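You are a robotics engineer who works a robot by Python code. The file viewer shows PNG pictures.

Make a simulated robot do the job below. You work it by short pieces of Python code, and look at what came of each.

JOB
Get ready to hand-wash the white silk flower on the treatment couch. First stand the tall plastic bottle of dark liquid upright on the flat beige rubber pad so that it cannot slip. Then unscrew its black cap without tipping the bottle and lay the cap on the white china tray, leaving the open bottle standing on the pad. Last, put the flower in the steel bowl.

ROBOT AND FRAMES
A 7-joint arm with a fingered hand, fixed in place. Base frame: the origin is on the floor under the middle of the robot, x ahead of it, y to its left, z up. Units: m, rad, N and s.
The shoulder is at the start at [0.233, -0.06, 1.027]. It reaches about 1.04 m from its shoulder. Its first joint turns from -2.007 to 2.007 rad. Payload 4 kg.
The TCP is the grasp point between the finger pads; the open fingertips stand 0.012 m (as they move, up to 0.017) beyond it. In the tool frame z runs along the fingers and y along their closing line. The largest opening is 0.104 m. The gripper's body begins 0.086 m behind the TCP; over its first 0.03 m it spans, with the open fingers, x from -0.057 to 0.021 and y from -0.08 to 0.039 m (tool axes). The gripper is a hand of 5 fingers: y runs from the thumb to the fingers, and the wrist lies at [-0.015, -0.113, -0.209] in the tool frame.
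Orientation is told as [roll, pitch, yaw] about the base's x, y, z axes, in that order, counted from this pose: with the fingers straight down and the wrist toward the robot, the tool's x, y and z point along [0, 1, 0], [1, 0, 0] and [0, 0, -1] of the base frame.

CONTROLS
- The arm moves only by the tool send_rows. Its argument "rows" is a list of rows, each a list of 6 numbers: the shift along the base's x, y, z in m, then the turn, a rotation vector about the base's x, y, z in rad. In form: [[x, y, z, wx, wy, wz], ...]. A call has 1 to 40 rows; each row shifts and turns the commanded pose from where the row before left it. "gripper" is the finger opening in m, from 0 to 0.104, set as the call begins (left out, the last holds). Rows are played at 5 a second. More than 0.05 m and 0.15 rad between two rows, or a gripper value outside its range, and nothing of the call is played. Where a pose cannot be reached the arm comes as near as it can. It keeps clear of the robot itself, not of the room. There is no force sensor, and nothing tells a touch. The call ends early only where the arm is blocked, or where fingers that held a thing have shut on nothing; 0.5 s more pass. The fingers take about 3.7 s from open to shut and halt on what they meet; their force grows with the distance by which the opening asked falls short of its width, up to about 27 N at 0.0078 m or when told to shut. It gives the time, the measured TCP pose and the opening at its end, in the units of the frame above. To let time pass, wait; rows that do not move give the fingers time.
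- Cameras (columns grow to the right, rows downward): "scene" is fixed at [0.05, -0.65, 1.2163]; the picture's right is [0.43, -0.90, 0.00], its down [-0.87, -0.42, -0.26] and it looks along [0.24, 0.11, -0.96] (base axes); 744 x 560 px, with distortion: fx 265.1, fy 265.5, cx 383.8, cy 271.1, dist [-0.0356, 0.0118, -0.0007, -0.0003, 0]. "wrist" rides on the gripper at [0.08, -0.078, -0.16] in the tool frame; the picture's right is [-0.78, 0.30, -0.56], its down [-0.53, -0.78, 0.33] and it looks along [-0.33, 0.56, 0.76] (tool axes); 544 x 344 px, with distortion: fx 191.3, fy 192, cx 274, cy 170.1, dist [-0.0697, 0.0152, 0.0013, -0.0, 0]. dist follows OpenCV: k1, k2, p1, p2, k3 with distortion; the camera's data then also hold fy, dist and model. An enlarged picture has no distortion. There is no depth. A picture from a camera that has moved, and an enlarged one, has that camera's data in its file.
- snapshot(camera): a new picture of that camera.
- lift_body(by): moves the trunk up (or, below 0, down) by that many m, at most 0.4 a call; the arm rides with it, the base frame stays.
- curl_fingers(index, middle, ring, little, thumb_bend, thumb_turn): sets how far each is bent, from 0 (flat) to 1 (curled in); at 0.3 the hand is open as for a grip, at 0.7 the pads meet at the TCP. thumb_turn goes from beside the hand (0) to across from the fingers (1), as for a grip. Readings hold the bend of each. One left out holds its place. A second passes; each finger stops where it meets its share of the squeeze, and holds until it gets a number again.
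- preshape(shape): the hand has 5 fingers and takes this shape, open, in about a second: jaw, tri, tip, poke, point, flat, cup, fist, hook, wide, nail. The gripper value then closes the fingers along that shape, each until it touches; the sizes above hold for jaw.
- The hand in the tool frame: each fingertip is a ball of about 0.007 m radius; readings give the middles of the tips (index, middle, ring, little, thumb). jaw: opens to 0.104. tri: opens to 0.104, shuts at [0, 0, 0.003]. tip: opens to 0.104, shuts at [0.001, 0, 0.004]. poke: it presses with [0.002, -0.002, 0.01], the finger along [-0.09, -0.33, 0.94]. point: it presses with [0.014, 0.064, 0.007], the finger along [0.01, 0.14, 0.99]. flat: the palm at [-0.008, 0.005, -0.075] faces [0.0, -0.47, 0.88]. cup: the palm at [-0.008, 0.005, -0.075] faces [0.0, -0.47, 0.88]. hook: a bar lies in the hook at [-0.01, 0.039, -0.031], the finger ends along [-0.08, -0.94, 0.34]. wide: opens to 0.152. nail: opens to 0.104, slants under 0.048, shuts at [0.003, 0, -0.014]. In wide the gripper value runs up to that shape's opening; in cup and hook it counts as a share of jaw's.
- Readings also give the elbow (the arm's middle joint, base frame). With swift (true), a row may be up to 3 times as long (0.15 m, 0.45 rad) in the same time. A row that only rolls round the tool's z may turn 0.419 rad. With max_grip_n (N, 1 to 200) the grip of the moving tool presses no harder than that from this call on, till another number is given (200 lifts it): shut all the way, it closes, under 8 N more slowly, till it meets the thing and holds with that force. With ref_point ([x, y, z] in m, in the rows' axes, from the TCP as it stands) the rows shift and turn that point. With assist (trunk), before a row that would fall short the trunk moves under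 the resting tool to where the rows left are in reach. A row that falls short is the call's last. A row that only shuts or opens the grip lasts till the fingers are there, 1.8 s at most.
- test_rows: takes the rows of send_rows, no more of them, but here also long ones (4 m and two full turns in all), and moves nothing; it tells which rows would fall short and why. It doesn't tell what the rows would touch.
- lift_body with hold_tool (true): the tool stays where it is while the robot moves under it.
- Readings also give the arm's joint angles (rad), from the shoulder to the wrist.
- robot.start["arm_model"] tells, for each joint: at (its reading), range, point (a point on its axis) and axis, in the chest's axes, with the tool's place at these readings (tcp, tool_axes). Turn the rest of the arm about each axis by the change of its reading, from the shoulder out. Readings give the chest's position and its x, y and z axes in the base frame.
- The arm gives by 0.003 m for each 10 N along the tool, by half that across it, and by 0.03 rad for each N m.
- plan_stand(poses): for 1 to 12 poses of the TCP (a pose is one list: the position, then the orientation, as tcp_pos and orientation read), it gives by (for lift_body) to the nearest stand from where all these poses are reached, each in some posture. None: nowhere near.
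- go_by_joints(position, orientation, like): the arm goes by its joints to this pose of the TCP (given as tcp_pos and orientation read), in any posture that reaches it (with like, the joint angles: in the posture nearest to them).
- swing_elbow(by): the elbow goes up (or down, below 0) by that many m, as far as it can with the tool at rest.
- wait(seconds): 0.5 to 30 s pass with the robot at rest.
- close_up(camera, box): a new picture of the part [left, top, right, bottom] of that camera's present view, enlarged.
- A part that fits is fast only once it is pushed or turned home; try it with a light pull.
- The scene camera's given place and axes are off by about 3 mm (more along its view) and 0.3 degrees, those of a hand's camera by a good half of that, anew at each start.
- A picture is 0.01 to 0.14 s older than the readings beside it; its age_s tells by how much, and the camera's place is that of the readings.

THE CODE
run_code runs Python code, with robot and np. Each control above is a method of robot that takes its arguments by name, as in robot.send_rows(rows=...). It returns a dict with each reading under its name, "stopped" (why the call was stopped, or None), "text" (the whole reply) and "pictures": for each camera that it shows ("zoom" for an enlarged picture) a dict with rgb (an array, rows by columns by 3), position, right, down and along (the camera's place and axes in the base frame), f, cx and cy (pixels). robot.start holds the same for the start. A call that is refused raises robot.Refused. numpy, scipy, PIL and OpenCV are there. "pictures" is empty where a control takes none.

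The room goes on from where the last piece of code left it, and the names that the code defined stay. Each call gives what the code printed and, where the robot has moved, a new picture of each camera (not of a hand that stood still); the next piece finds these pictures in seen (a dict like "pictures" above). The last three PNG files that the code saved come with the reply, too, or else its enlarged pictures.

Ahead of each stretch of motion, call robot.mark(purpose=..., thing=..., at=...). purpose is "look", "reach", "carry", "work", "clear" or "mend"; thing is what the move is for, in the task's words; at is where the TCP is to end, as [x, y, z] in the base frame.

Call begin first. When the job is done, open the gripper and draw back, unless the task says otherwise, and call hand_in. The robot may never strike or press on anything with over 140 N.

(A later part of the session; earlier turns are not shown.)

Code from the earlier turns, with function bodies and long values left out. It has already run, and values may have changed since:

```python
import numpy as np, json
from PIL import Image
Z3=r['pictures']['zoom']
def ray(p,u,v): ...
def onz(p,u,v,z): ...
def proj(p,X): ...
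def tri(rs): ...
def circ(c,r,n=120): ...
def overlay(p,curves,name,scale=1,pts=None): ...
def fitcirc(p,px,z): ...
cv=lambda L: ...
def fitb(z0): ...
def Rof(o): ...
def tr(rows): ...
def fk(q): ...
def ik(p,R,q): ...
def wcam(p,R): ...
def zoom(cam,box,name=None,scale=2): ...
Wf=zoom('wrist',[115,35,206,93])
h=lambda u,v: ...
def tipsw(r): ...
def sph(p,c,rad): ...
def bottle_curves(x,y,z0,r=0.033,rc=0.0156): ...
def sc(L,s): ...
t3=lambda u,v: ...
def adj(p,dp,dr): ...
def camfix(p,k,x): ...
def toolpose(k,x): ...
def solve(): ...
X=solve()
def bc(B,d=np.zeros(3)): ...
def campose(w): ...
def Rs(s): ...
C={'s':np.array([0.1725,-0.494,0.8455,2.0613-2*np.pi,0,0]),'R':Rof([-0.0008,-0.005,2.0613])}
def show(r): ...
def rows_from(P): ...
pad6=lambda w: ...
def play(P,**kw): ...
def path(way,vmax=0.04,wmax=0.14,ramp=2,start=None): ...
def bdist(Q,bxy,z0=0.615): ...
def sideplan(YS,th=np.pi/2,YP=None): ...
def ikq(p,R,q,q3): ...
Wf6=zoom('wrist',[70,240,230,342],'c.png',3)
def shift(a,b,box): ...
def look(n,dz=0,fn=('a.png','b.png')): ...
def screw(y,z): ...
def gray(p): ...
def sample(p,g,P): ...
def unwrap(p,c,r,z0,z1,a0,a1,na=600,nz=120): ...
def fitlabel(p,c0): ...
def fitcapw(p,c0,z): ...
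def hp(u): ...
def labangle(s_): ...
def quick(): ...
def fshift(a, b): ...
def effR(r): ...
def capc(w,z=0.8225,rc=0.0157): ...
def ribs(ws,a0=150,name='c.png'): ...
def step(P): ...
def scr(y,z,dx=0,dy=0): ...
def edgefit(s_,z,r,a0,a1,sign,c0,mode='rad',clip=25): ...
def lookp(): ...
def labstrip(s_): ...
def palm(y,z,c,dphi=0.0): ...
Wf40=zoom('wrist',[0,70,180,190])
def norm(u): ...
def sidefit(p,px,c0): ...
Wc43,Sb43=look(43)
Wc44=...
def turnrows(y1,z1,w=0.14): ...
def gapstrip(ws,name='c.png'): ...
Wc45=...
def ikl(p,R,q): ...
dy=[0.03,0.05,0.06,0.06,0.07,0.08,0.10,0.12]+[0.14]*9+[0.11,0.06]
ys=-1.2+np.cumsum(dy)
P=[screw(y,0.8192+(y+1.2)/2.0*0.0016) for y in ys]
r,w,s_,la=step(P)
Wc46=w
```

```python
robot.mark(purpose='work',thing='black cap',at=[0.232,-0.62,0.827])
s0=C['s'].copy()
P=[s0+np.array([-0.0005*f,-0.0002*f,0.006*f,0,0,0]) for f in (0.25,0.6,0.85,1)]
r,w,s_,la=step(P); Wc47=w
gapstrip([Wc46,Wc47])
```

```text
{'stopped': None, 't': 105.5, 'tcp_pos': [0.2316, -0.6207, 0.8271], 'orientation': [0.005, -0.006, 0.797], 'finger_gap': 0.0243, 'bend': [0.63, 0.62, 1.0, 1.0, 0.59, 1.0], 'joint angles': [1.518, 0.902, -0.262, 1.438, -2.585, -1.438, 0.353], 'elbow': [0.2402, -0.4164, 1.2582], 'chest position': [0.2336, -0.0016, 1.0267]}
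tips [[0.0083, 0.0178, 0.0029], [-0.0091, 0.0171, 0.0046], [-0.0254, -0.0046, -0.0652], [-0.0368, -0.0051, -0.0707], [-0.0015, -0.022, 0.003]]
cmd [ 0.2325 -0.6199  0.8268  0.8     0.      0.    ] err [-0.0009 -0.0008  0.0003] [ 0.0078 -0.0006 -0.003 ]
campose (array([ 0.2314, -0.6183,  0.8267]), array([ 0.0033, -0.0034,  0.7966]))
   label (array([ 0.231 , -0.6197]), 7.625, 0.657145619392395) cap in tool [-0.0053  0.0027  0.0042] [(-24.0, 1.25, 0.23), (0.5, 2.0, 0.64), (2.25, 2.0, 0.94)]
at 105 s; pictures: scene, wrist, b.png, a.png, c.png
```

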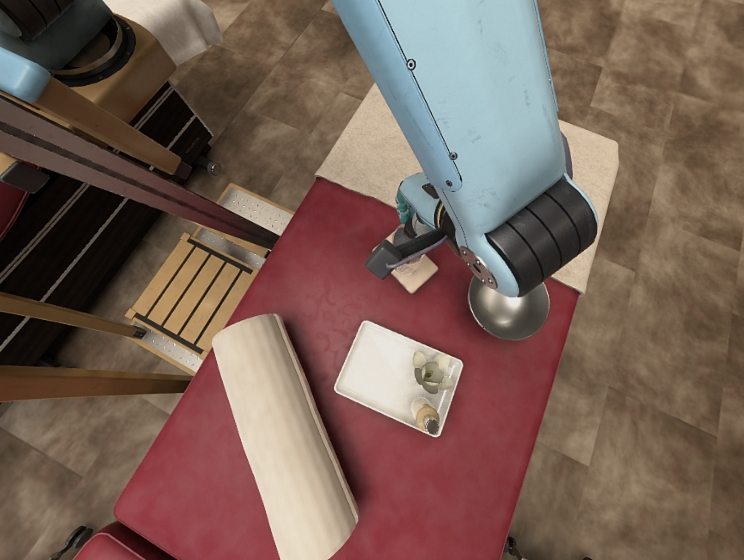

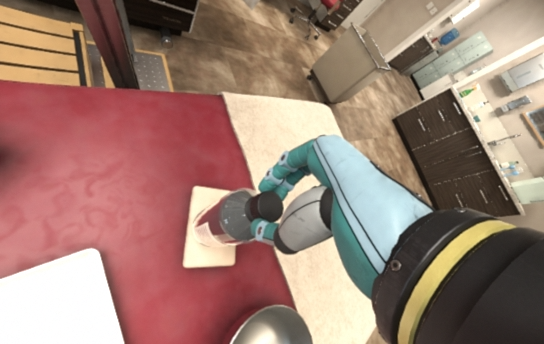

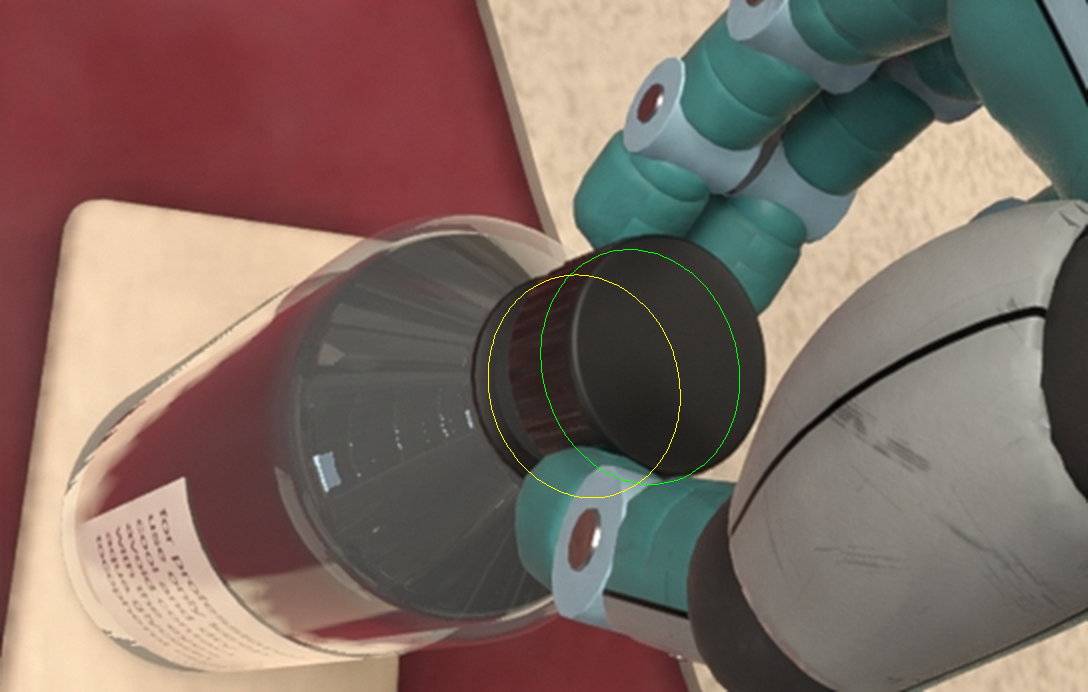

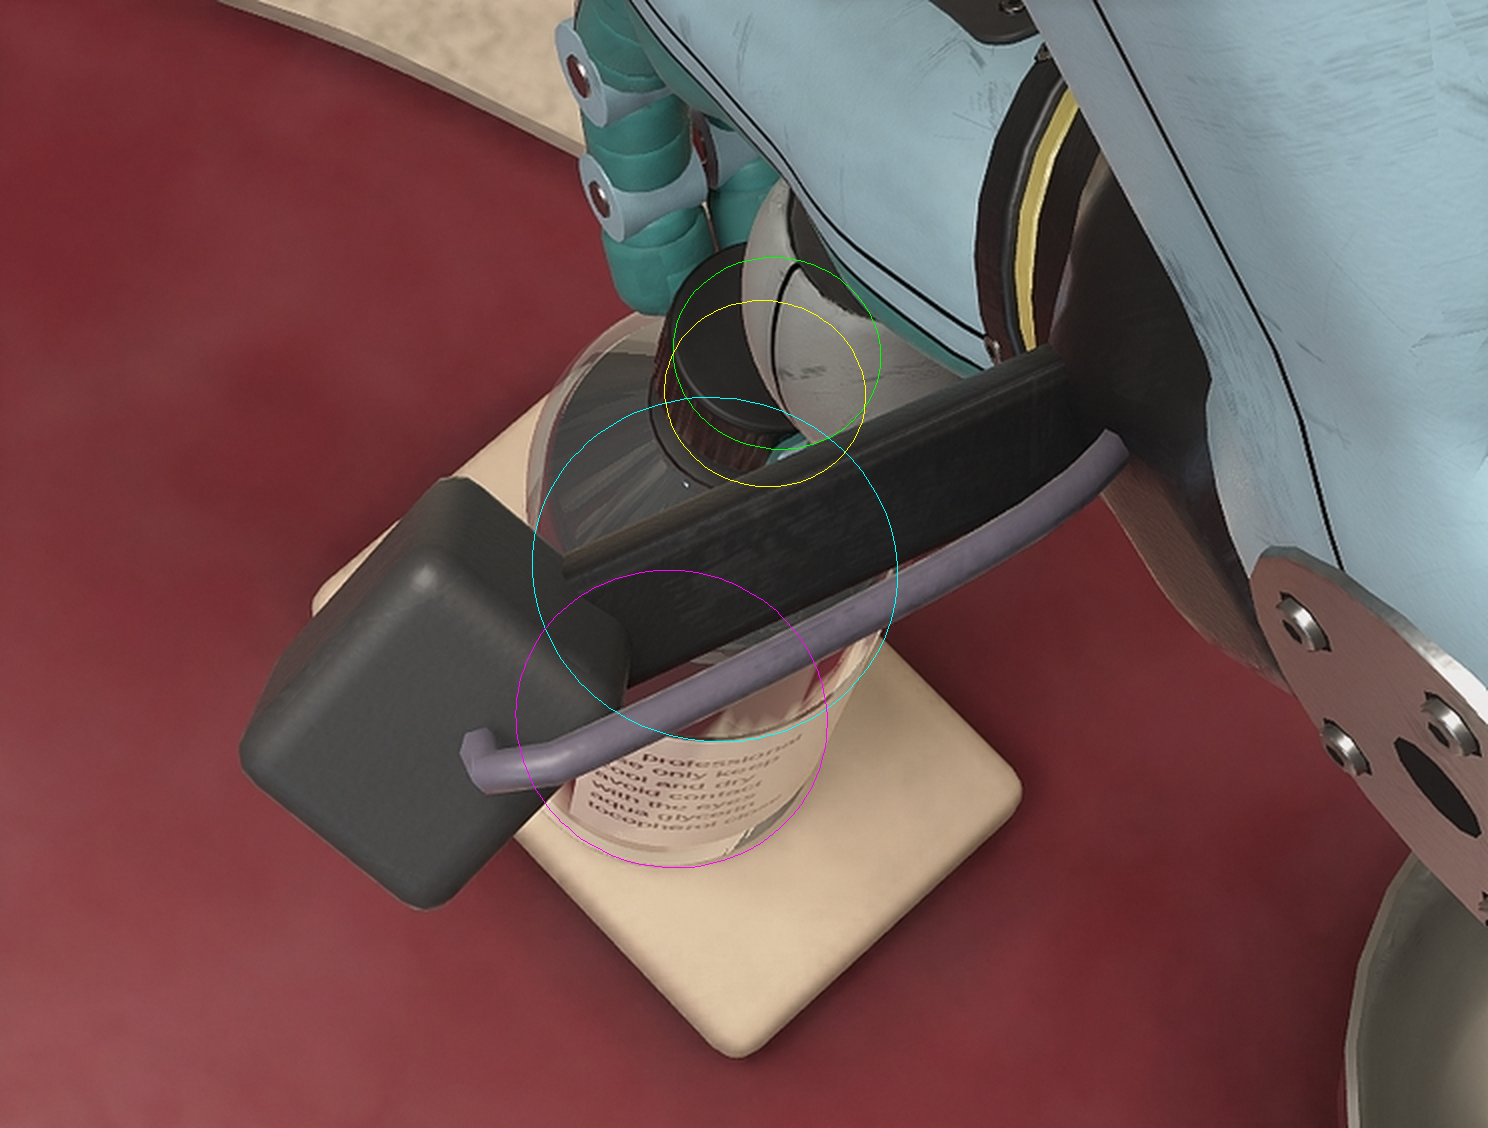

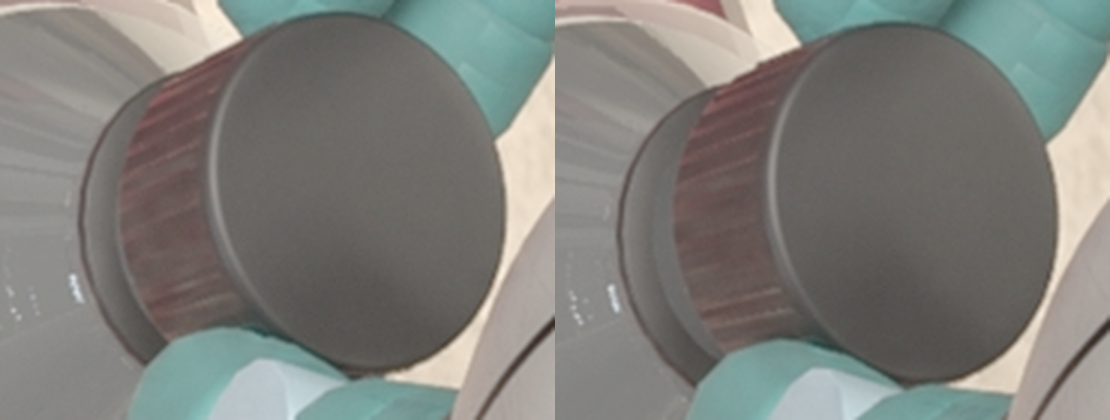

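```python
robot.mark(purpose='carry',thing='black cap',at=[0.232,-0.62,0.852])
s0=C['s'].copy()
P=[s0+np.array([0,0,dz,0,0,0]) for dz in (0.002,0.005,0.009,0.014,0.020,0.025)]
r=play(P); w,s_=look(0); print(labangle(s_)); Wc48=w
```

```text
{'stopped': None, 't': 107.1, 'tcp_pos': [0.2316, -0.6207, 0.8499], 'orientation': [0.004, -0.007, 0.796], 'finger_gap': 0.0244, 'bend': [0.63, 0.62, 1.0, 1.0, 0.59, 1.0], 'joint angles': [1.511, 0.869, -0.274, 1.433, -2.588, -1.477, 0.367], 'elbow': [0.2411, -0.4088, 1.2701], 'chest position': [0.2336, -0.0016, 1.0267]}
tips [[0.0083, 0.0178, 0.0029], [-0.0091, 0.0171, 0.0046], [-0.0254, -0.0046, -0.0652], [-0.0368, -0.0051, -0.0707], [-0.0015, -0.022, 0.003]]
cmd [ 0.2325 -0.6199  0.8518  0.8     0.      0.    ] err [-0.0009 -0.0008 -0.0019] [ 0.0078 -0.002  -0.004 ]
campose (array([ 0.2314, -0.6197,  0.8505]), array([ 0.0048, -0.0043,  0.7957]))
(array([ 0.231 , -0.6196]), 8.0, 0.9258023500442505)
at 107 s; pictures: scene, wrist, b.png, a.png
```

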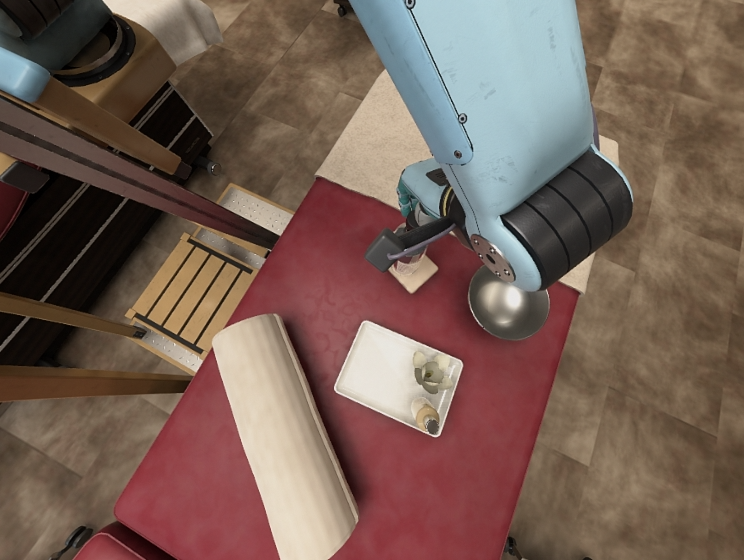

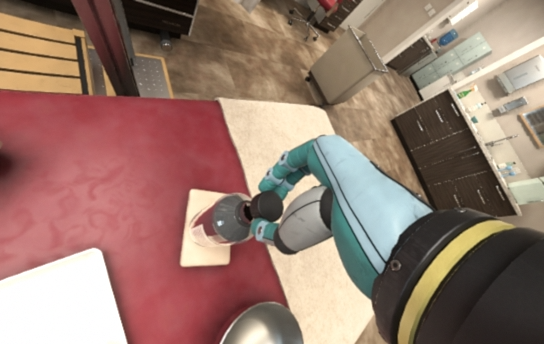

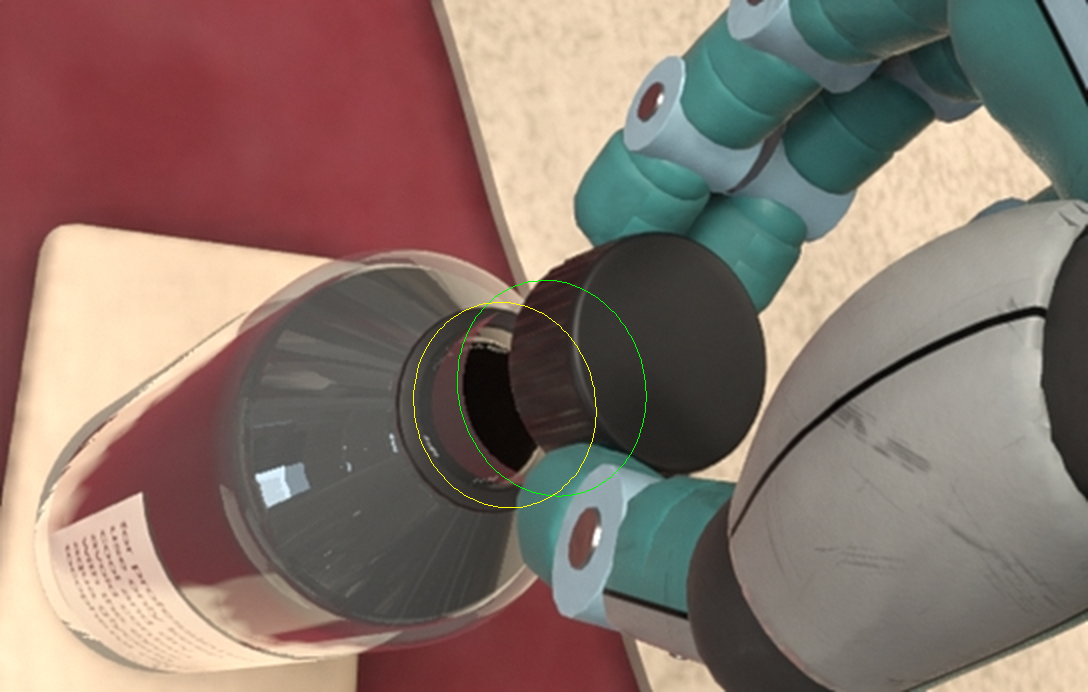

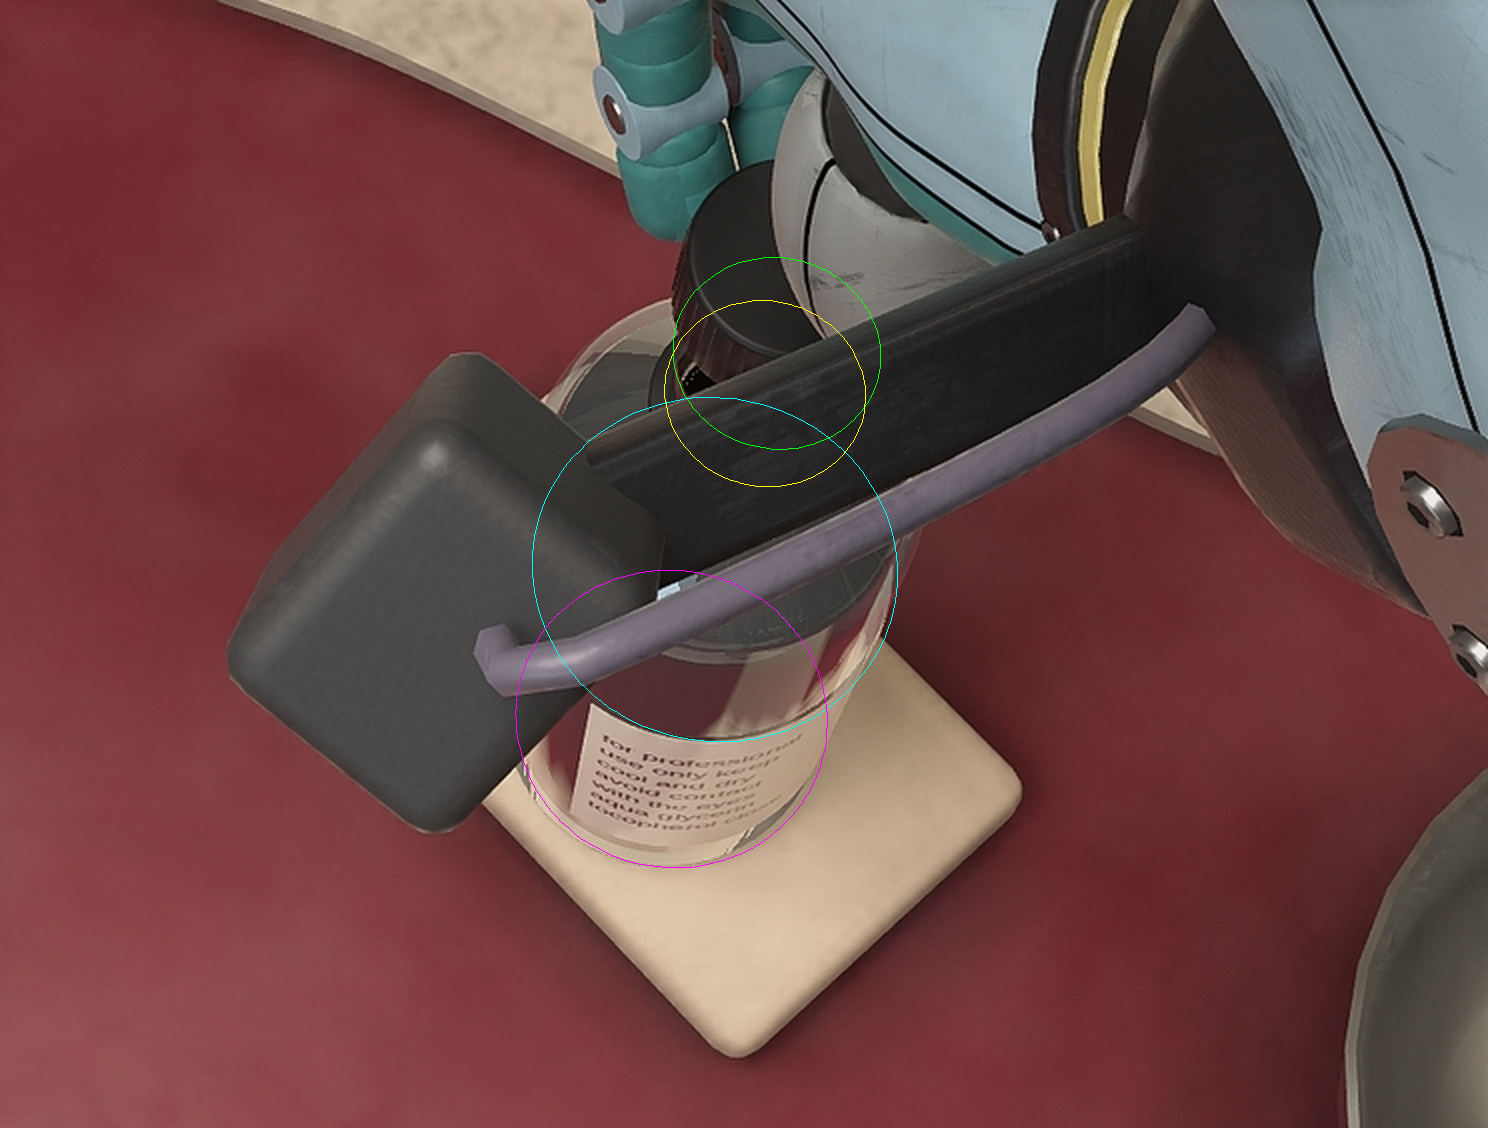

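```python
Zf2=zoom('scene',[372,325,496,418],'a.png',2)
for n in ['Zf','Z2','Wf','Wt','Wf6','Wf40','Wf44','Z3','Wb','Wbowl9','Wbowl44']:
    p=globals()[n]; print(n,p['rgb'].shape,p['f'],p['position'])
ims=[np.array(Image.fromarray(globals()[n]['rgb']).resize((680,int(680*globals()[n]['rgb'].shape[0]/globals()[n]['rgb'].shape[1])),Image.LANCZOS)) for n in ['Wf','Wf6','Wf40','Wf44']]
H=max(i.shape[0] for i in ims); ims=[np.pad(i,((0,H-i.shape[0]),(0,0),(0,0))) for i in ims]
Image.fromarray(np.concatenate([np.concatenate(ims[:2],1),np.concatenate(ims[2:],1)])).save('b.png')
```

```text
Zf (564, 744, 3) 1563.0 [ 0.05   -0.65    1.2163]
Z2 (564, 744, 3) 1008.7 [ 0.05   -0.65    1.2163]
Wf (346, 544, 3) 995.5 [ 0.4079 -0.5632  1.0603]
Wt (346, 544, 3) 472.2 [ 0.4079 -0.5632  1.0603]
Wf6 (346, 544, 3) 577.4 [ 0.2766 -0.4024  0.8443]
Wf40 (346, 544, 3) 509.5 [ 0.2835 -0.7574  0.8557]
Wf44 (346, 544, 3) 851.4 [ 0.2794 -0.7197  0.9794]
Z3 (564, 744, 3) 923.3 [ 0.05   -0.65    1.2163]
Wb (346, 544, 3) 515.3 [ 0.4079 -0.5632  1.0603]
Wbowl9 (346, 544, 3) 598.9 [ 0.3727 -0.5691  0.8687]
Wbowl44 (346, 544, 3) 342.5 [ 0.2794 -0.7197  0.9794]
at 107 s; pictures: a.png, b.png
```

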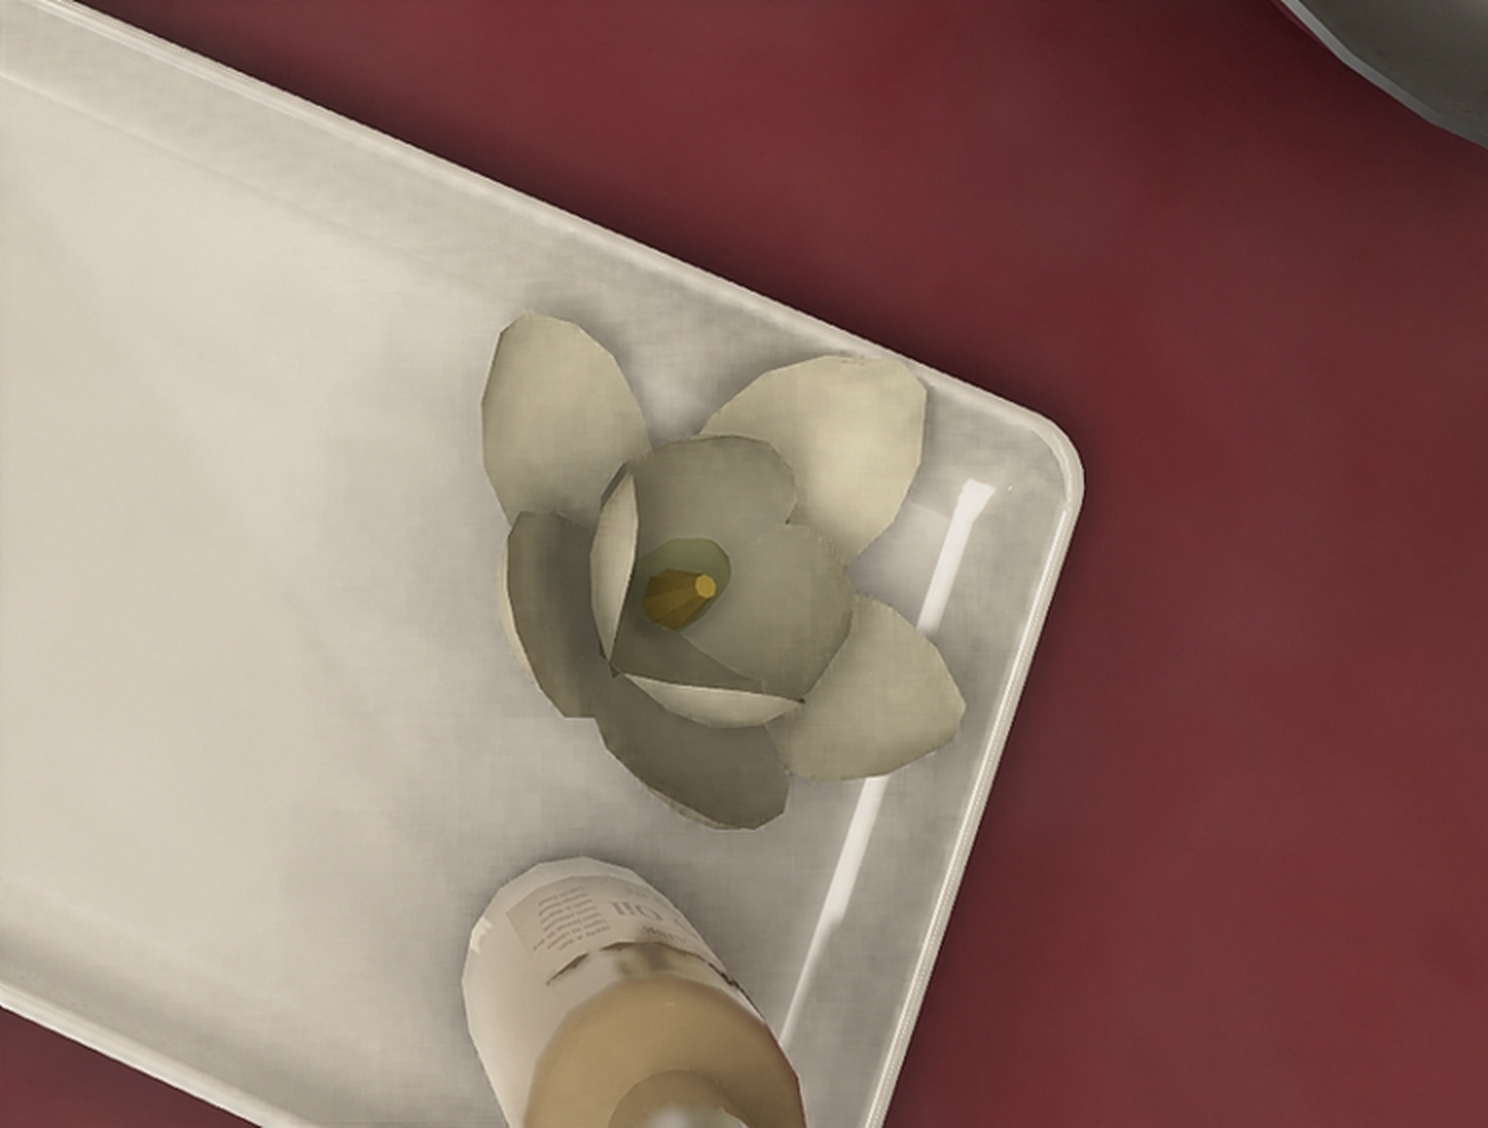

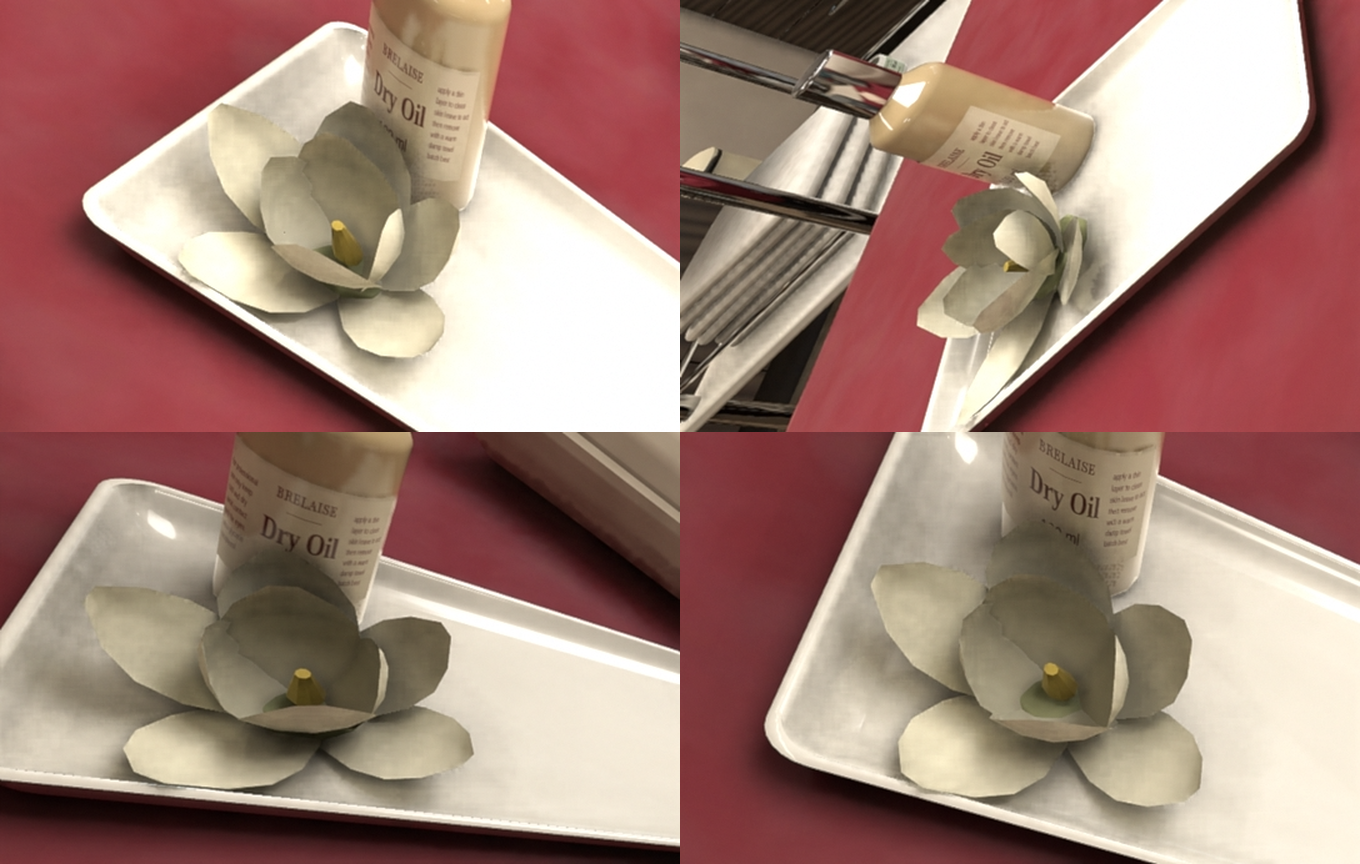

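```python
for n,fn in (('Wf','a.png'),('Wf6','b.png'),('Wf40','c.png')):
    p=globals()[n]; Image.fromarray(p['rgb']).resize((544*3,346*3),Image.LANCZOS).save(fn)
print(X)
```

```text
[-0.0033 -0.001   0.0019 -0.0071  0.0012 -0.      0.0011  0.0012 -0.0008 -0.0025  0.0013 -0.0029 -0.0005 -0.0005 -0.0005 -0.0009 -0.     -0.0004
  0.0008 -0.0003  0.0002  0.0006 -0.0007  0.0008  0.1272 -0.4082  0.0335  0.0157  0.8038  0.7887  0.7098  0.6328  0.7546  0.6164  0.3036 -0.5712
  0.6257  0.2239 -0.5382  0.624   0.1731 -0.6633  0.6244  0.2518 -0.6962  0.6234  0.0707 -0.5947  0.6278  0.083  -0.8233  0.6282 -0.071  -0.8347
  0.6225 -0.0842 -0.6034  0.6238 -0.0369 -0.7806  0.7489  0.0339 -0.7694  0.6402]
at 107 s; pictures: a.png, b.png, c.png
```

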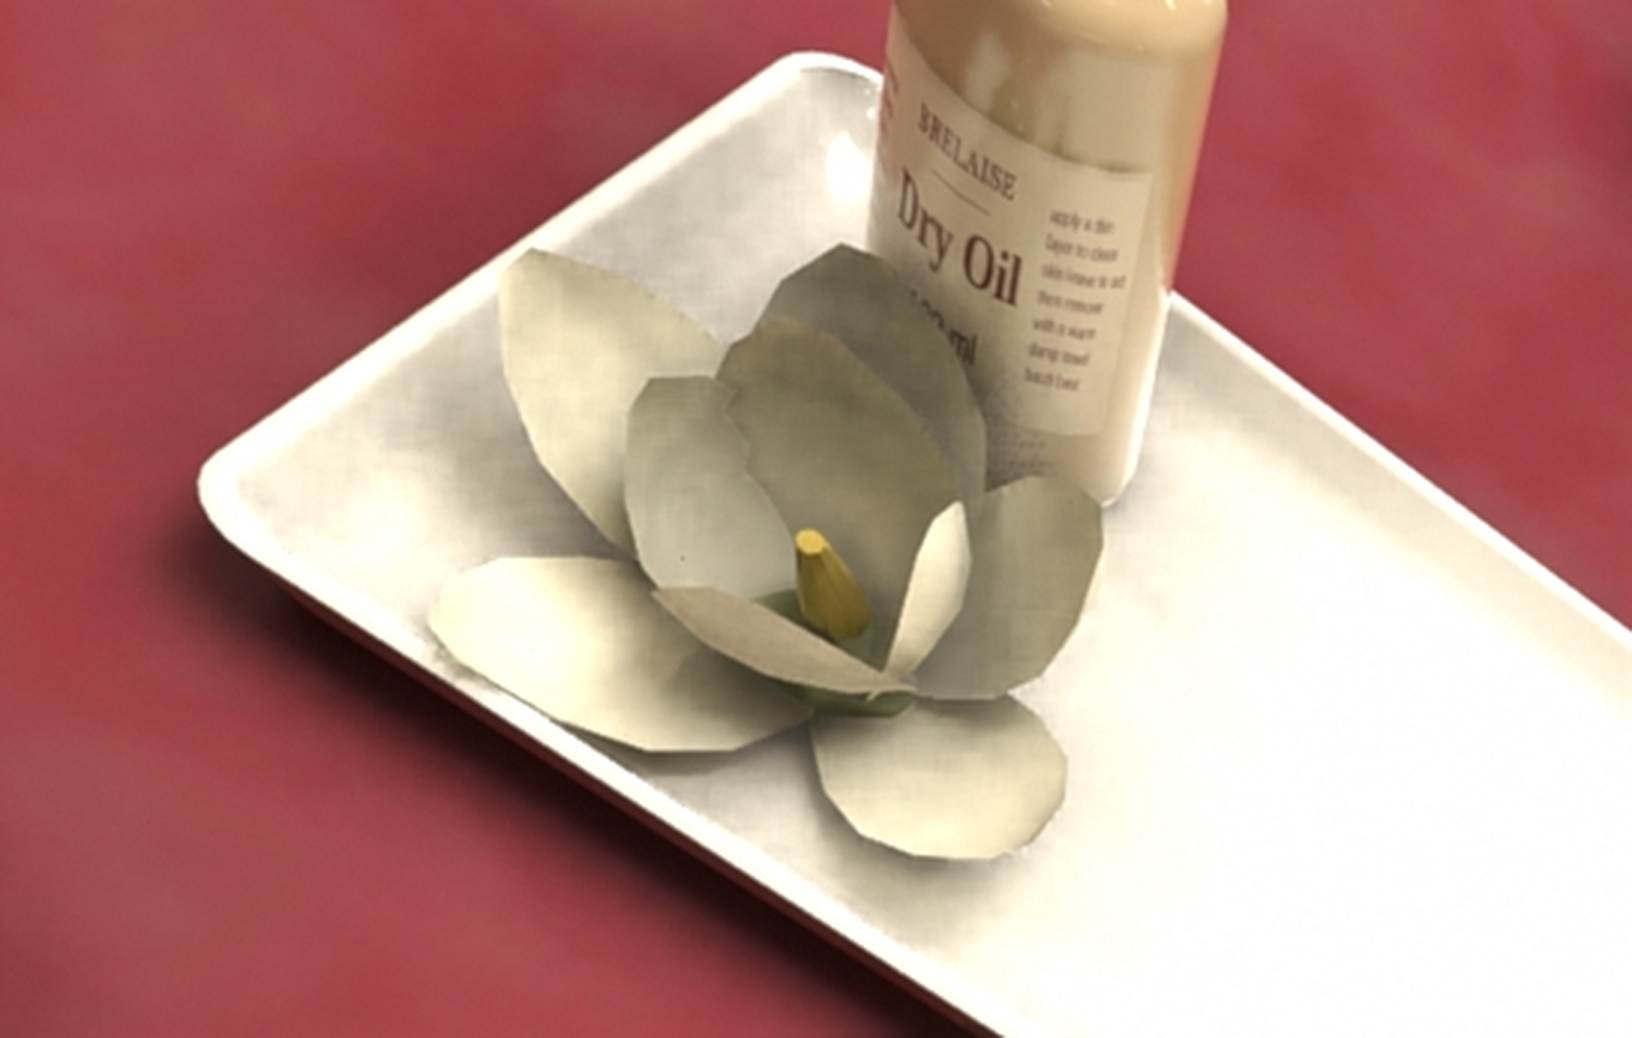

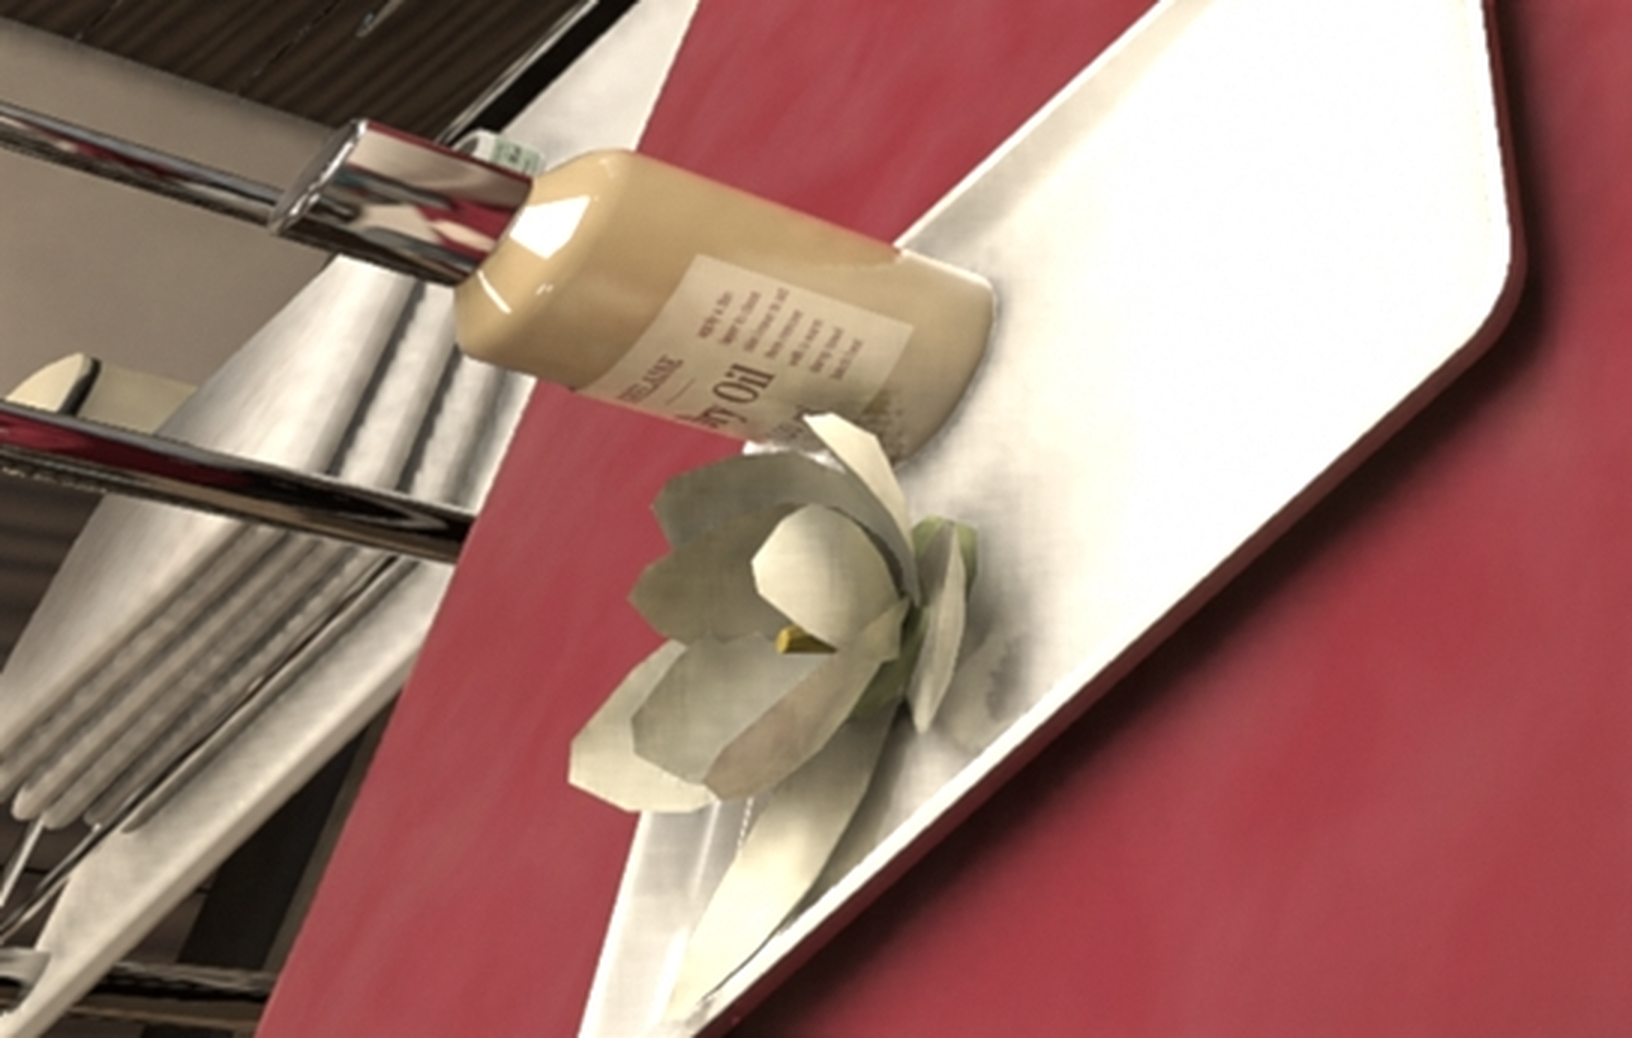

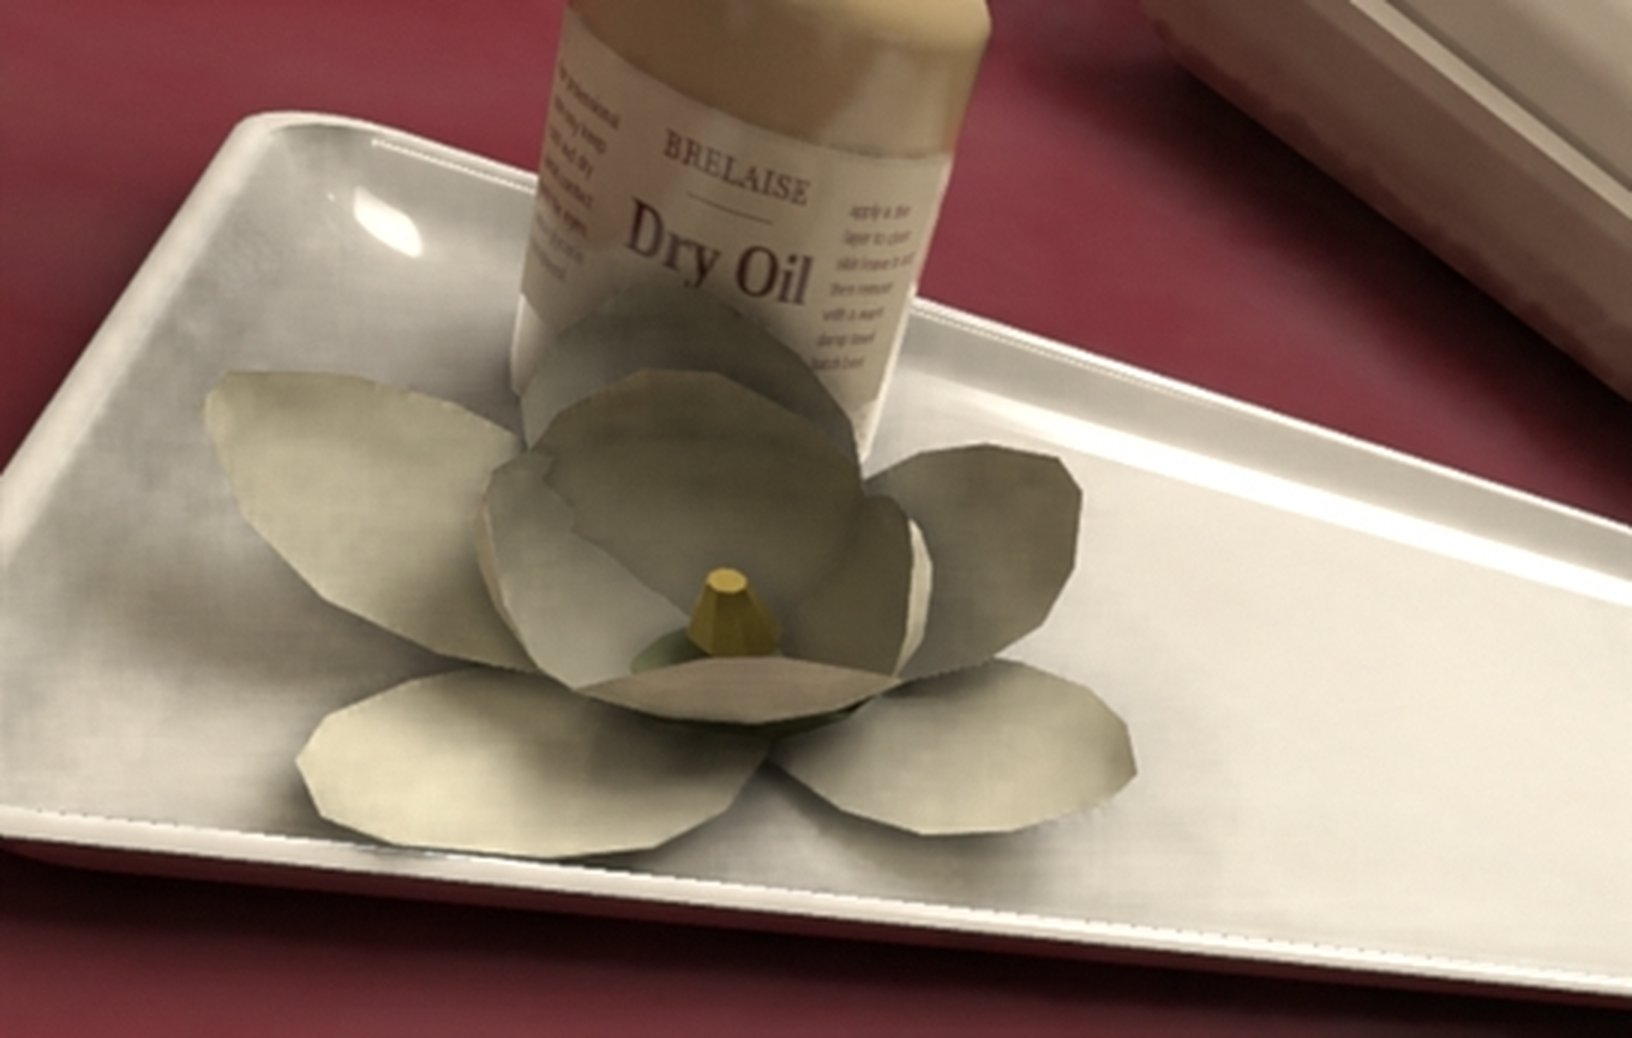

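```python
cS=camfix(Zf2,'s',X); cA=camfix(Wf,0,X); cB=camfix(Wf6,0,X); cC=camfix(Wf40,0,X)
F={'pistil':((705,586),(809,542),(783,641),(726,580)),
'D':((965,707),(515,260),(570,765),(215,390)),
'E':((770,826),(842,245),(655,505),(670,280)),
'B':((535,680),(1060,478),(805,415),(1060,458)),
'A':((530,314),(985,858),None,(1080,810)),
'Cc':((915,375),(432,615),(680,1010),(310,785)),
'iE':((760,695),(770,322),(630,597),(670,372)),
'iD':((830,550),(650,380),(635,740),(495,475)),
'iC':((770,440),(660,592),(705,780),None),
'iB':((632,570),(955,503),(753,570),(900,505))}
FP={}
for k,v in F.items():
    rs=[ray(cS,*h(*v[0]))]+[ray(c,*t3(*q)) for c,q in zip((cA,cB,cC),v[1:]) if q]
    FP[k],e=tri(rs); print(k,FP[k],np.round(e,4), tri(rs[1:])[0])
# oil bottle foot
px=[(463,985),(475,920),(500,885),(540,862),(585,857),(630,875)]
for z in (0.616,0.619,0.622):
    print(z,fitcirc(cS,[h(*q) for q in px],z), [np.round(np.linalg.norm(onz(cB,*t3(*q),z)[:2]-fitcirc(cS,[h(*q) for q in px],z)[0][:2]),4) for q in [(992,330),(970,380),(935,430),(905,460)]])
Image.fromarray(Z3['rgb']).resize((1488,1128),Image.LANCZOS).save('a.png')
for n,fn in (('Wb','b.png'),('Wbowl9','c.png')):
    p=globals()[n]; Image.fromarray(p['rgb']).resize((544*3,346*3),Image.LANCZOS).save(fn)
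```

```text
pistil [ 0.0352 -0.7697  0.6423] [0.0017 0.0019 0.0022 0.0009] [ 0.0372 -0.7691  0.6438]
D [ 0.036  -0.8137  0.6536] [0.0007 0.0019 0.0014 0.0012] [ 0.037  -0.8132  0.6543]
E [ 0.0061 -0.7855  0.6681] [0.0021 0.0021 0.0011 0.0013] [ 0.0086 -0.7835  0.6696]
B [ 0.012  -0.7436  0.6643] [0.0036 0.0027 0.002  0.004 ] [ 0.0176 -0.7411  0.6677]
A [ 0.0611 -0.7251  0.6343] [0.0009 0.0012 0.0015] [ 0.0565 -0.726   0.6297]
Cc [ 0.0818 -0.7931  0.6333] [0.0023 0.0011 0.0011 0.0037] [ 0.0803 -0.795   0.6318]
iE [ 0.0256 -0.7808  0.6673] [0.0036 0.0024 0.0026 0.0003] [ 0.029  -0.7801  0.6694]
iD [ 0.0472 -0.7866  0.6591] [0.0043 0.002  0.0014 0.0047] [ 0.0432 -0.7905  0.6561]
iC [ 0.0623 -0.7702  0.6489] [0.0025 0.0038 0.0027] [ 0.0644 -0.7699  0.6503]
iB [ 0.0323 -0.754   0.6614] [0.0015 0.0035 0.0036 0.0017] [ 0.0337 -0.7538  0.6623]
0.616 (array([-0.0362, -0.7792,  0.0196]), np.float64(9.297791560800364e-05)) [np.float64(0.0112), np.float64(0.0112), np.float64(0.0155), np.float64(0.0207)]
0.619 (array([-0.0358, -0.7785,  0.0195]), np.float64(9.251474120840208e-05)) [np.float64(0.0157), np.float64(0.0167), np.float64(0.0188), np.float64(0.0216)]
0.622 (array([-0.0354, -0.7779,  0.0194]), np.float64(9.205156681053178e-05)) [np.float64(0.0208), np.float64(0.0222), np.float64(0.023), np.float64(0.0239)]
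at 107 s; pictures: a.png, b.png, c.png
```

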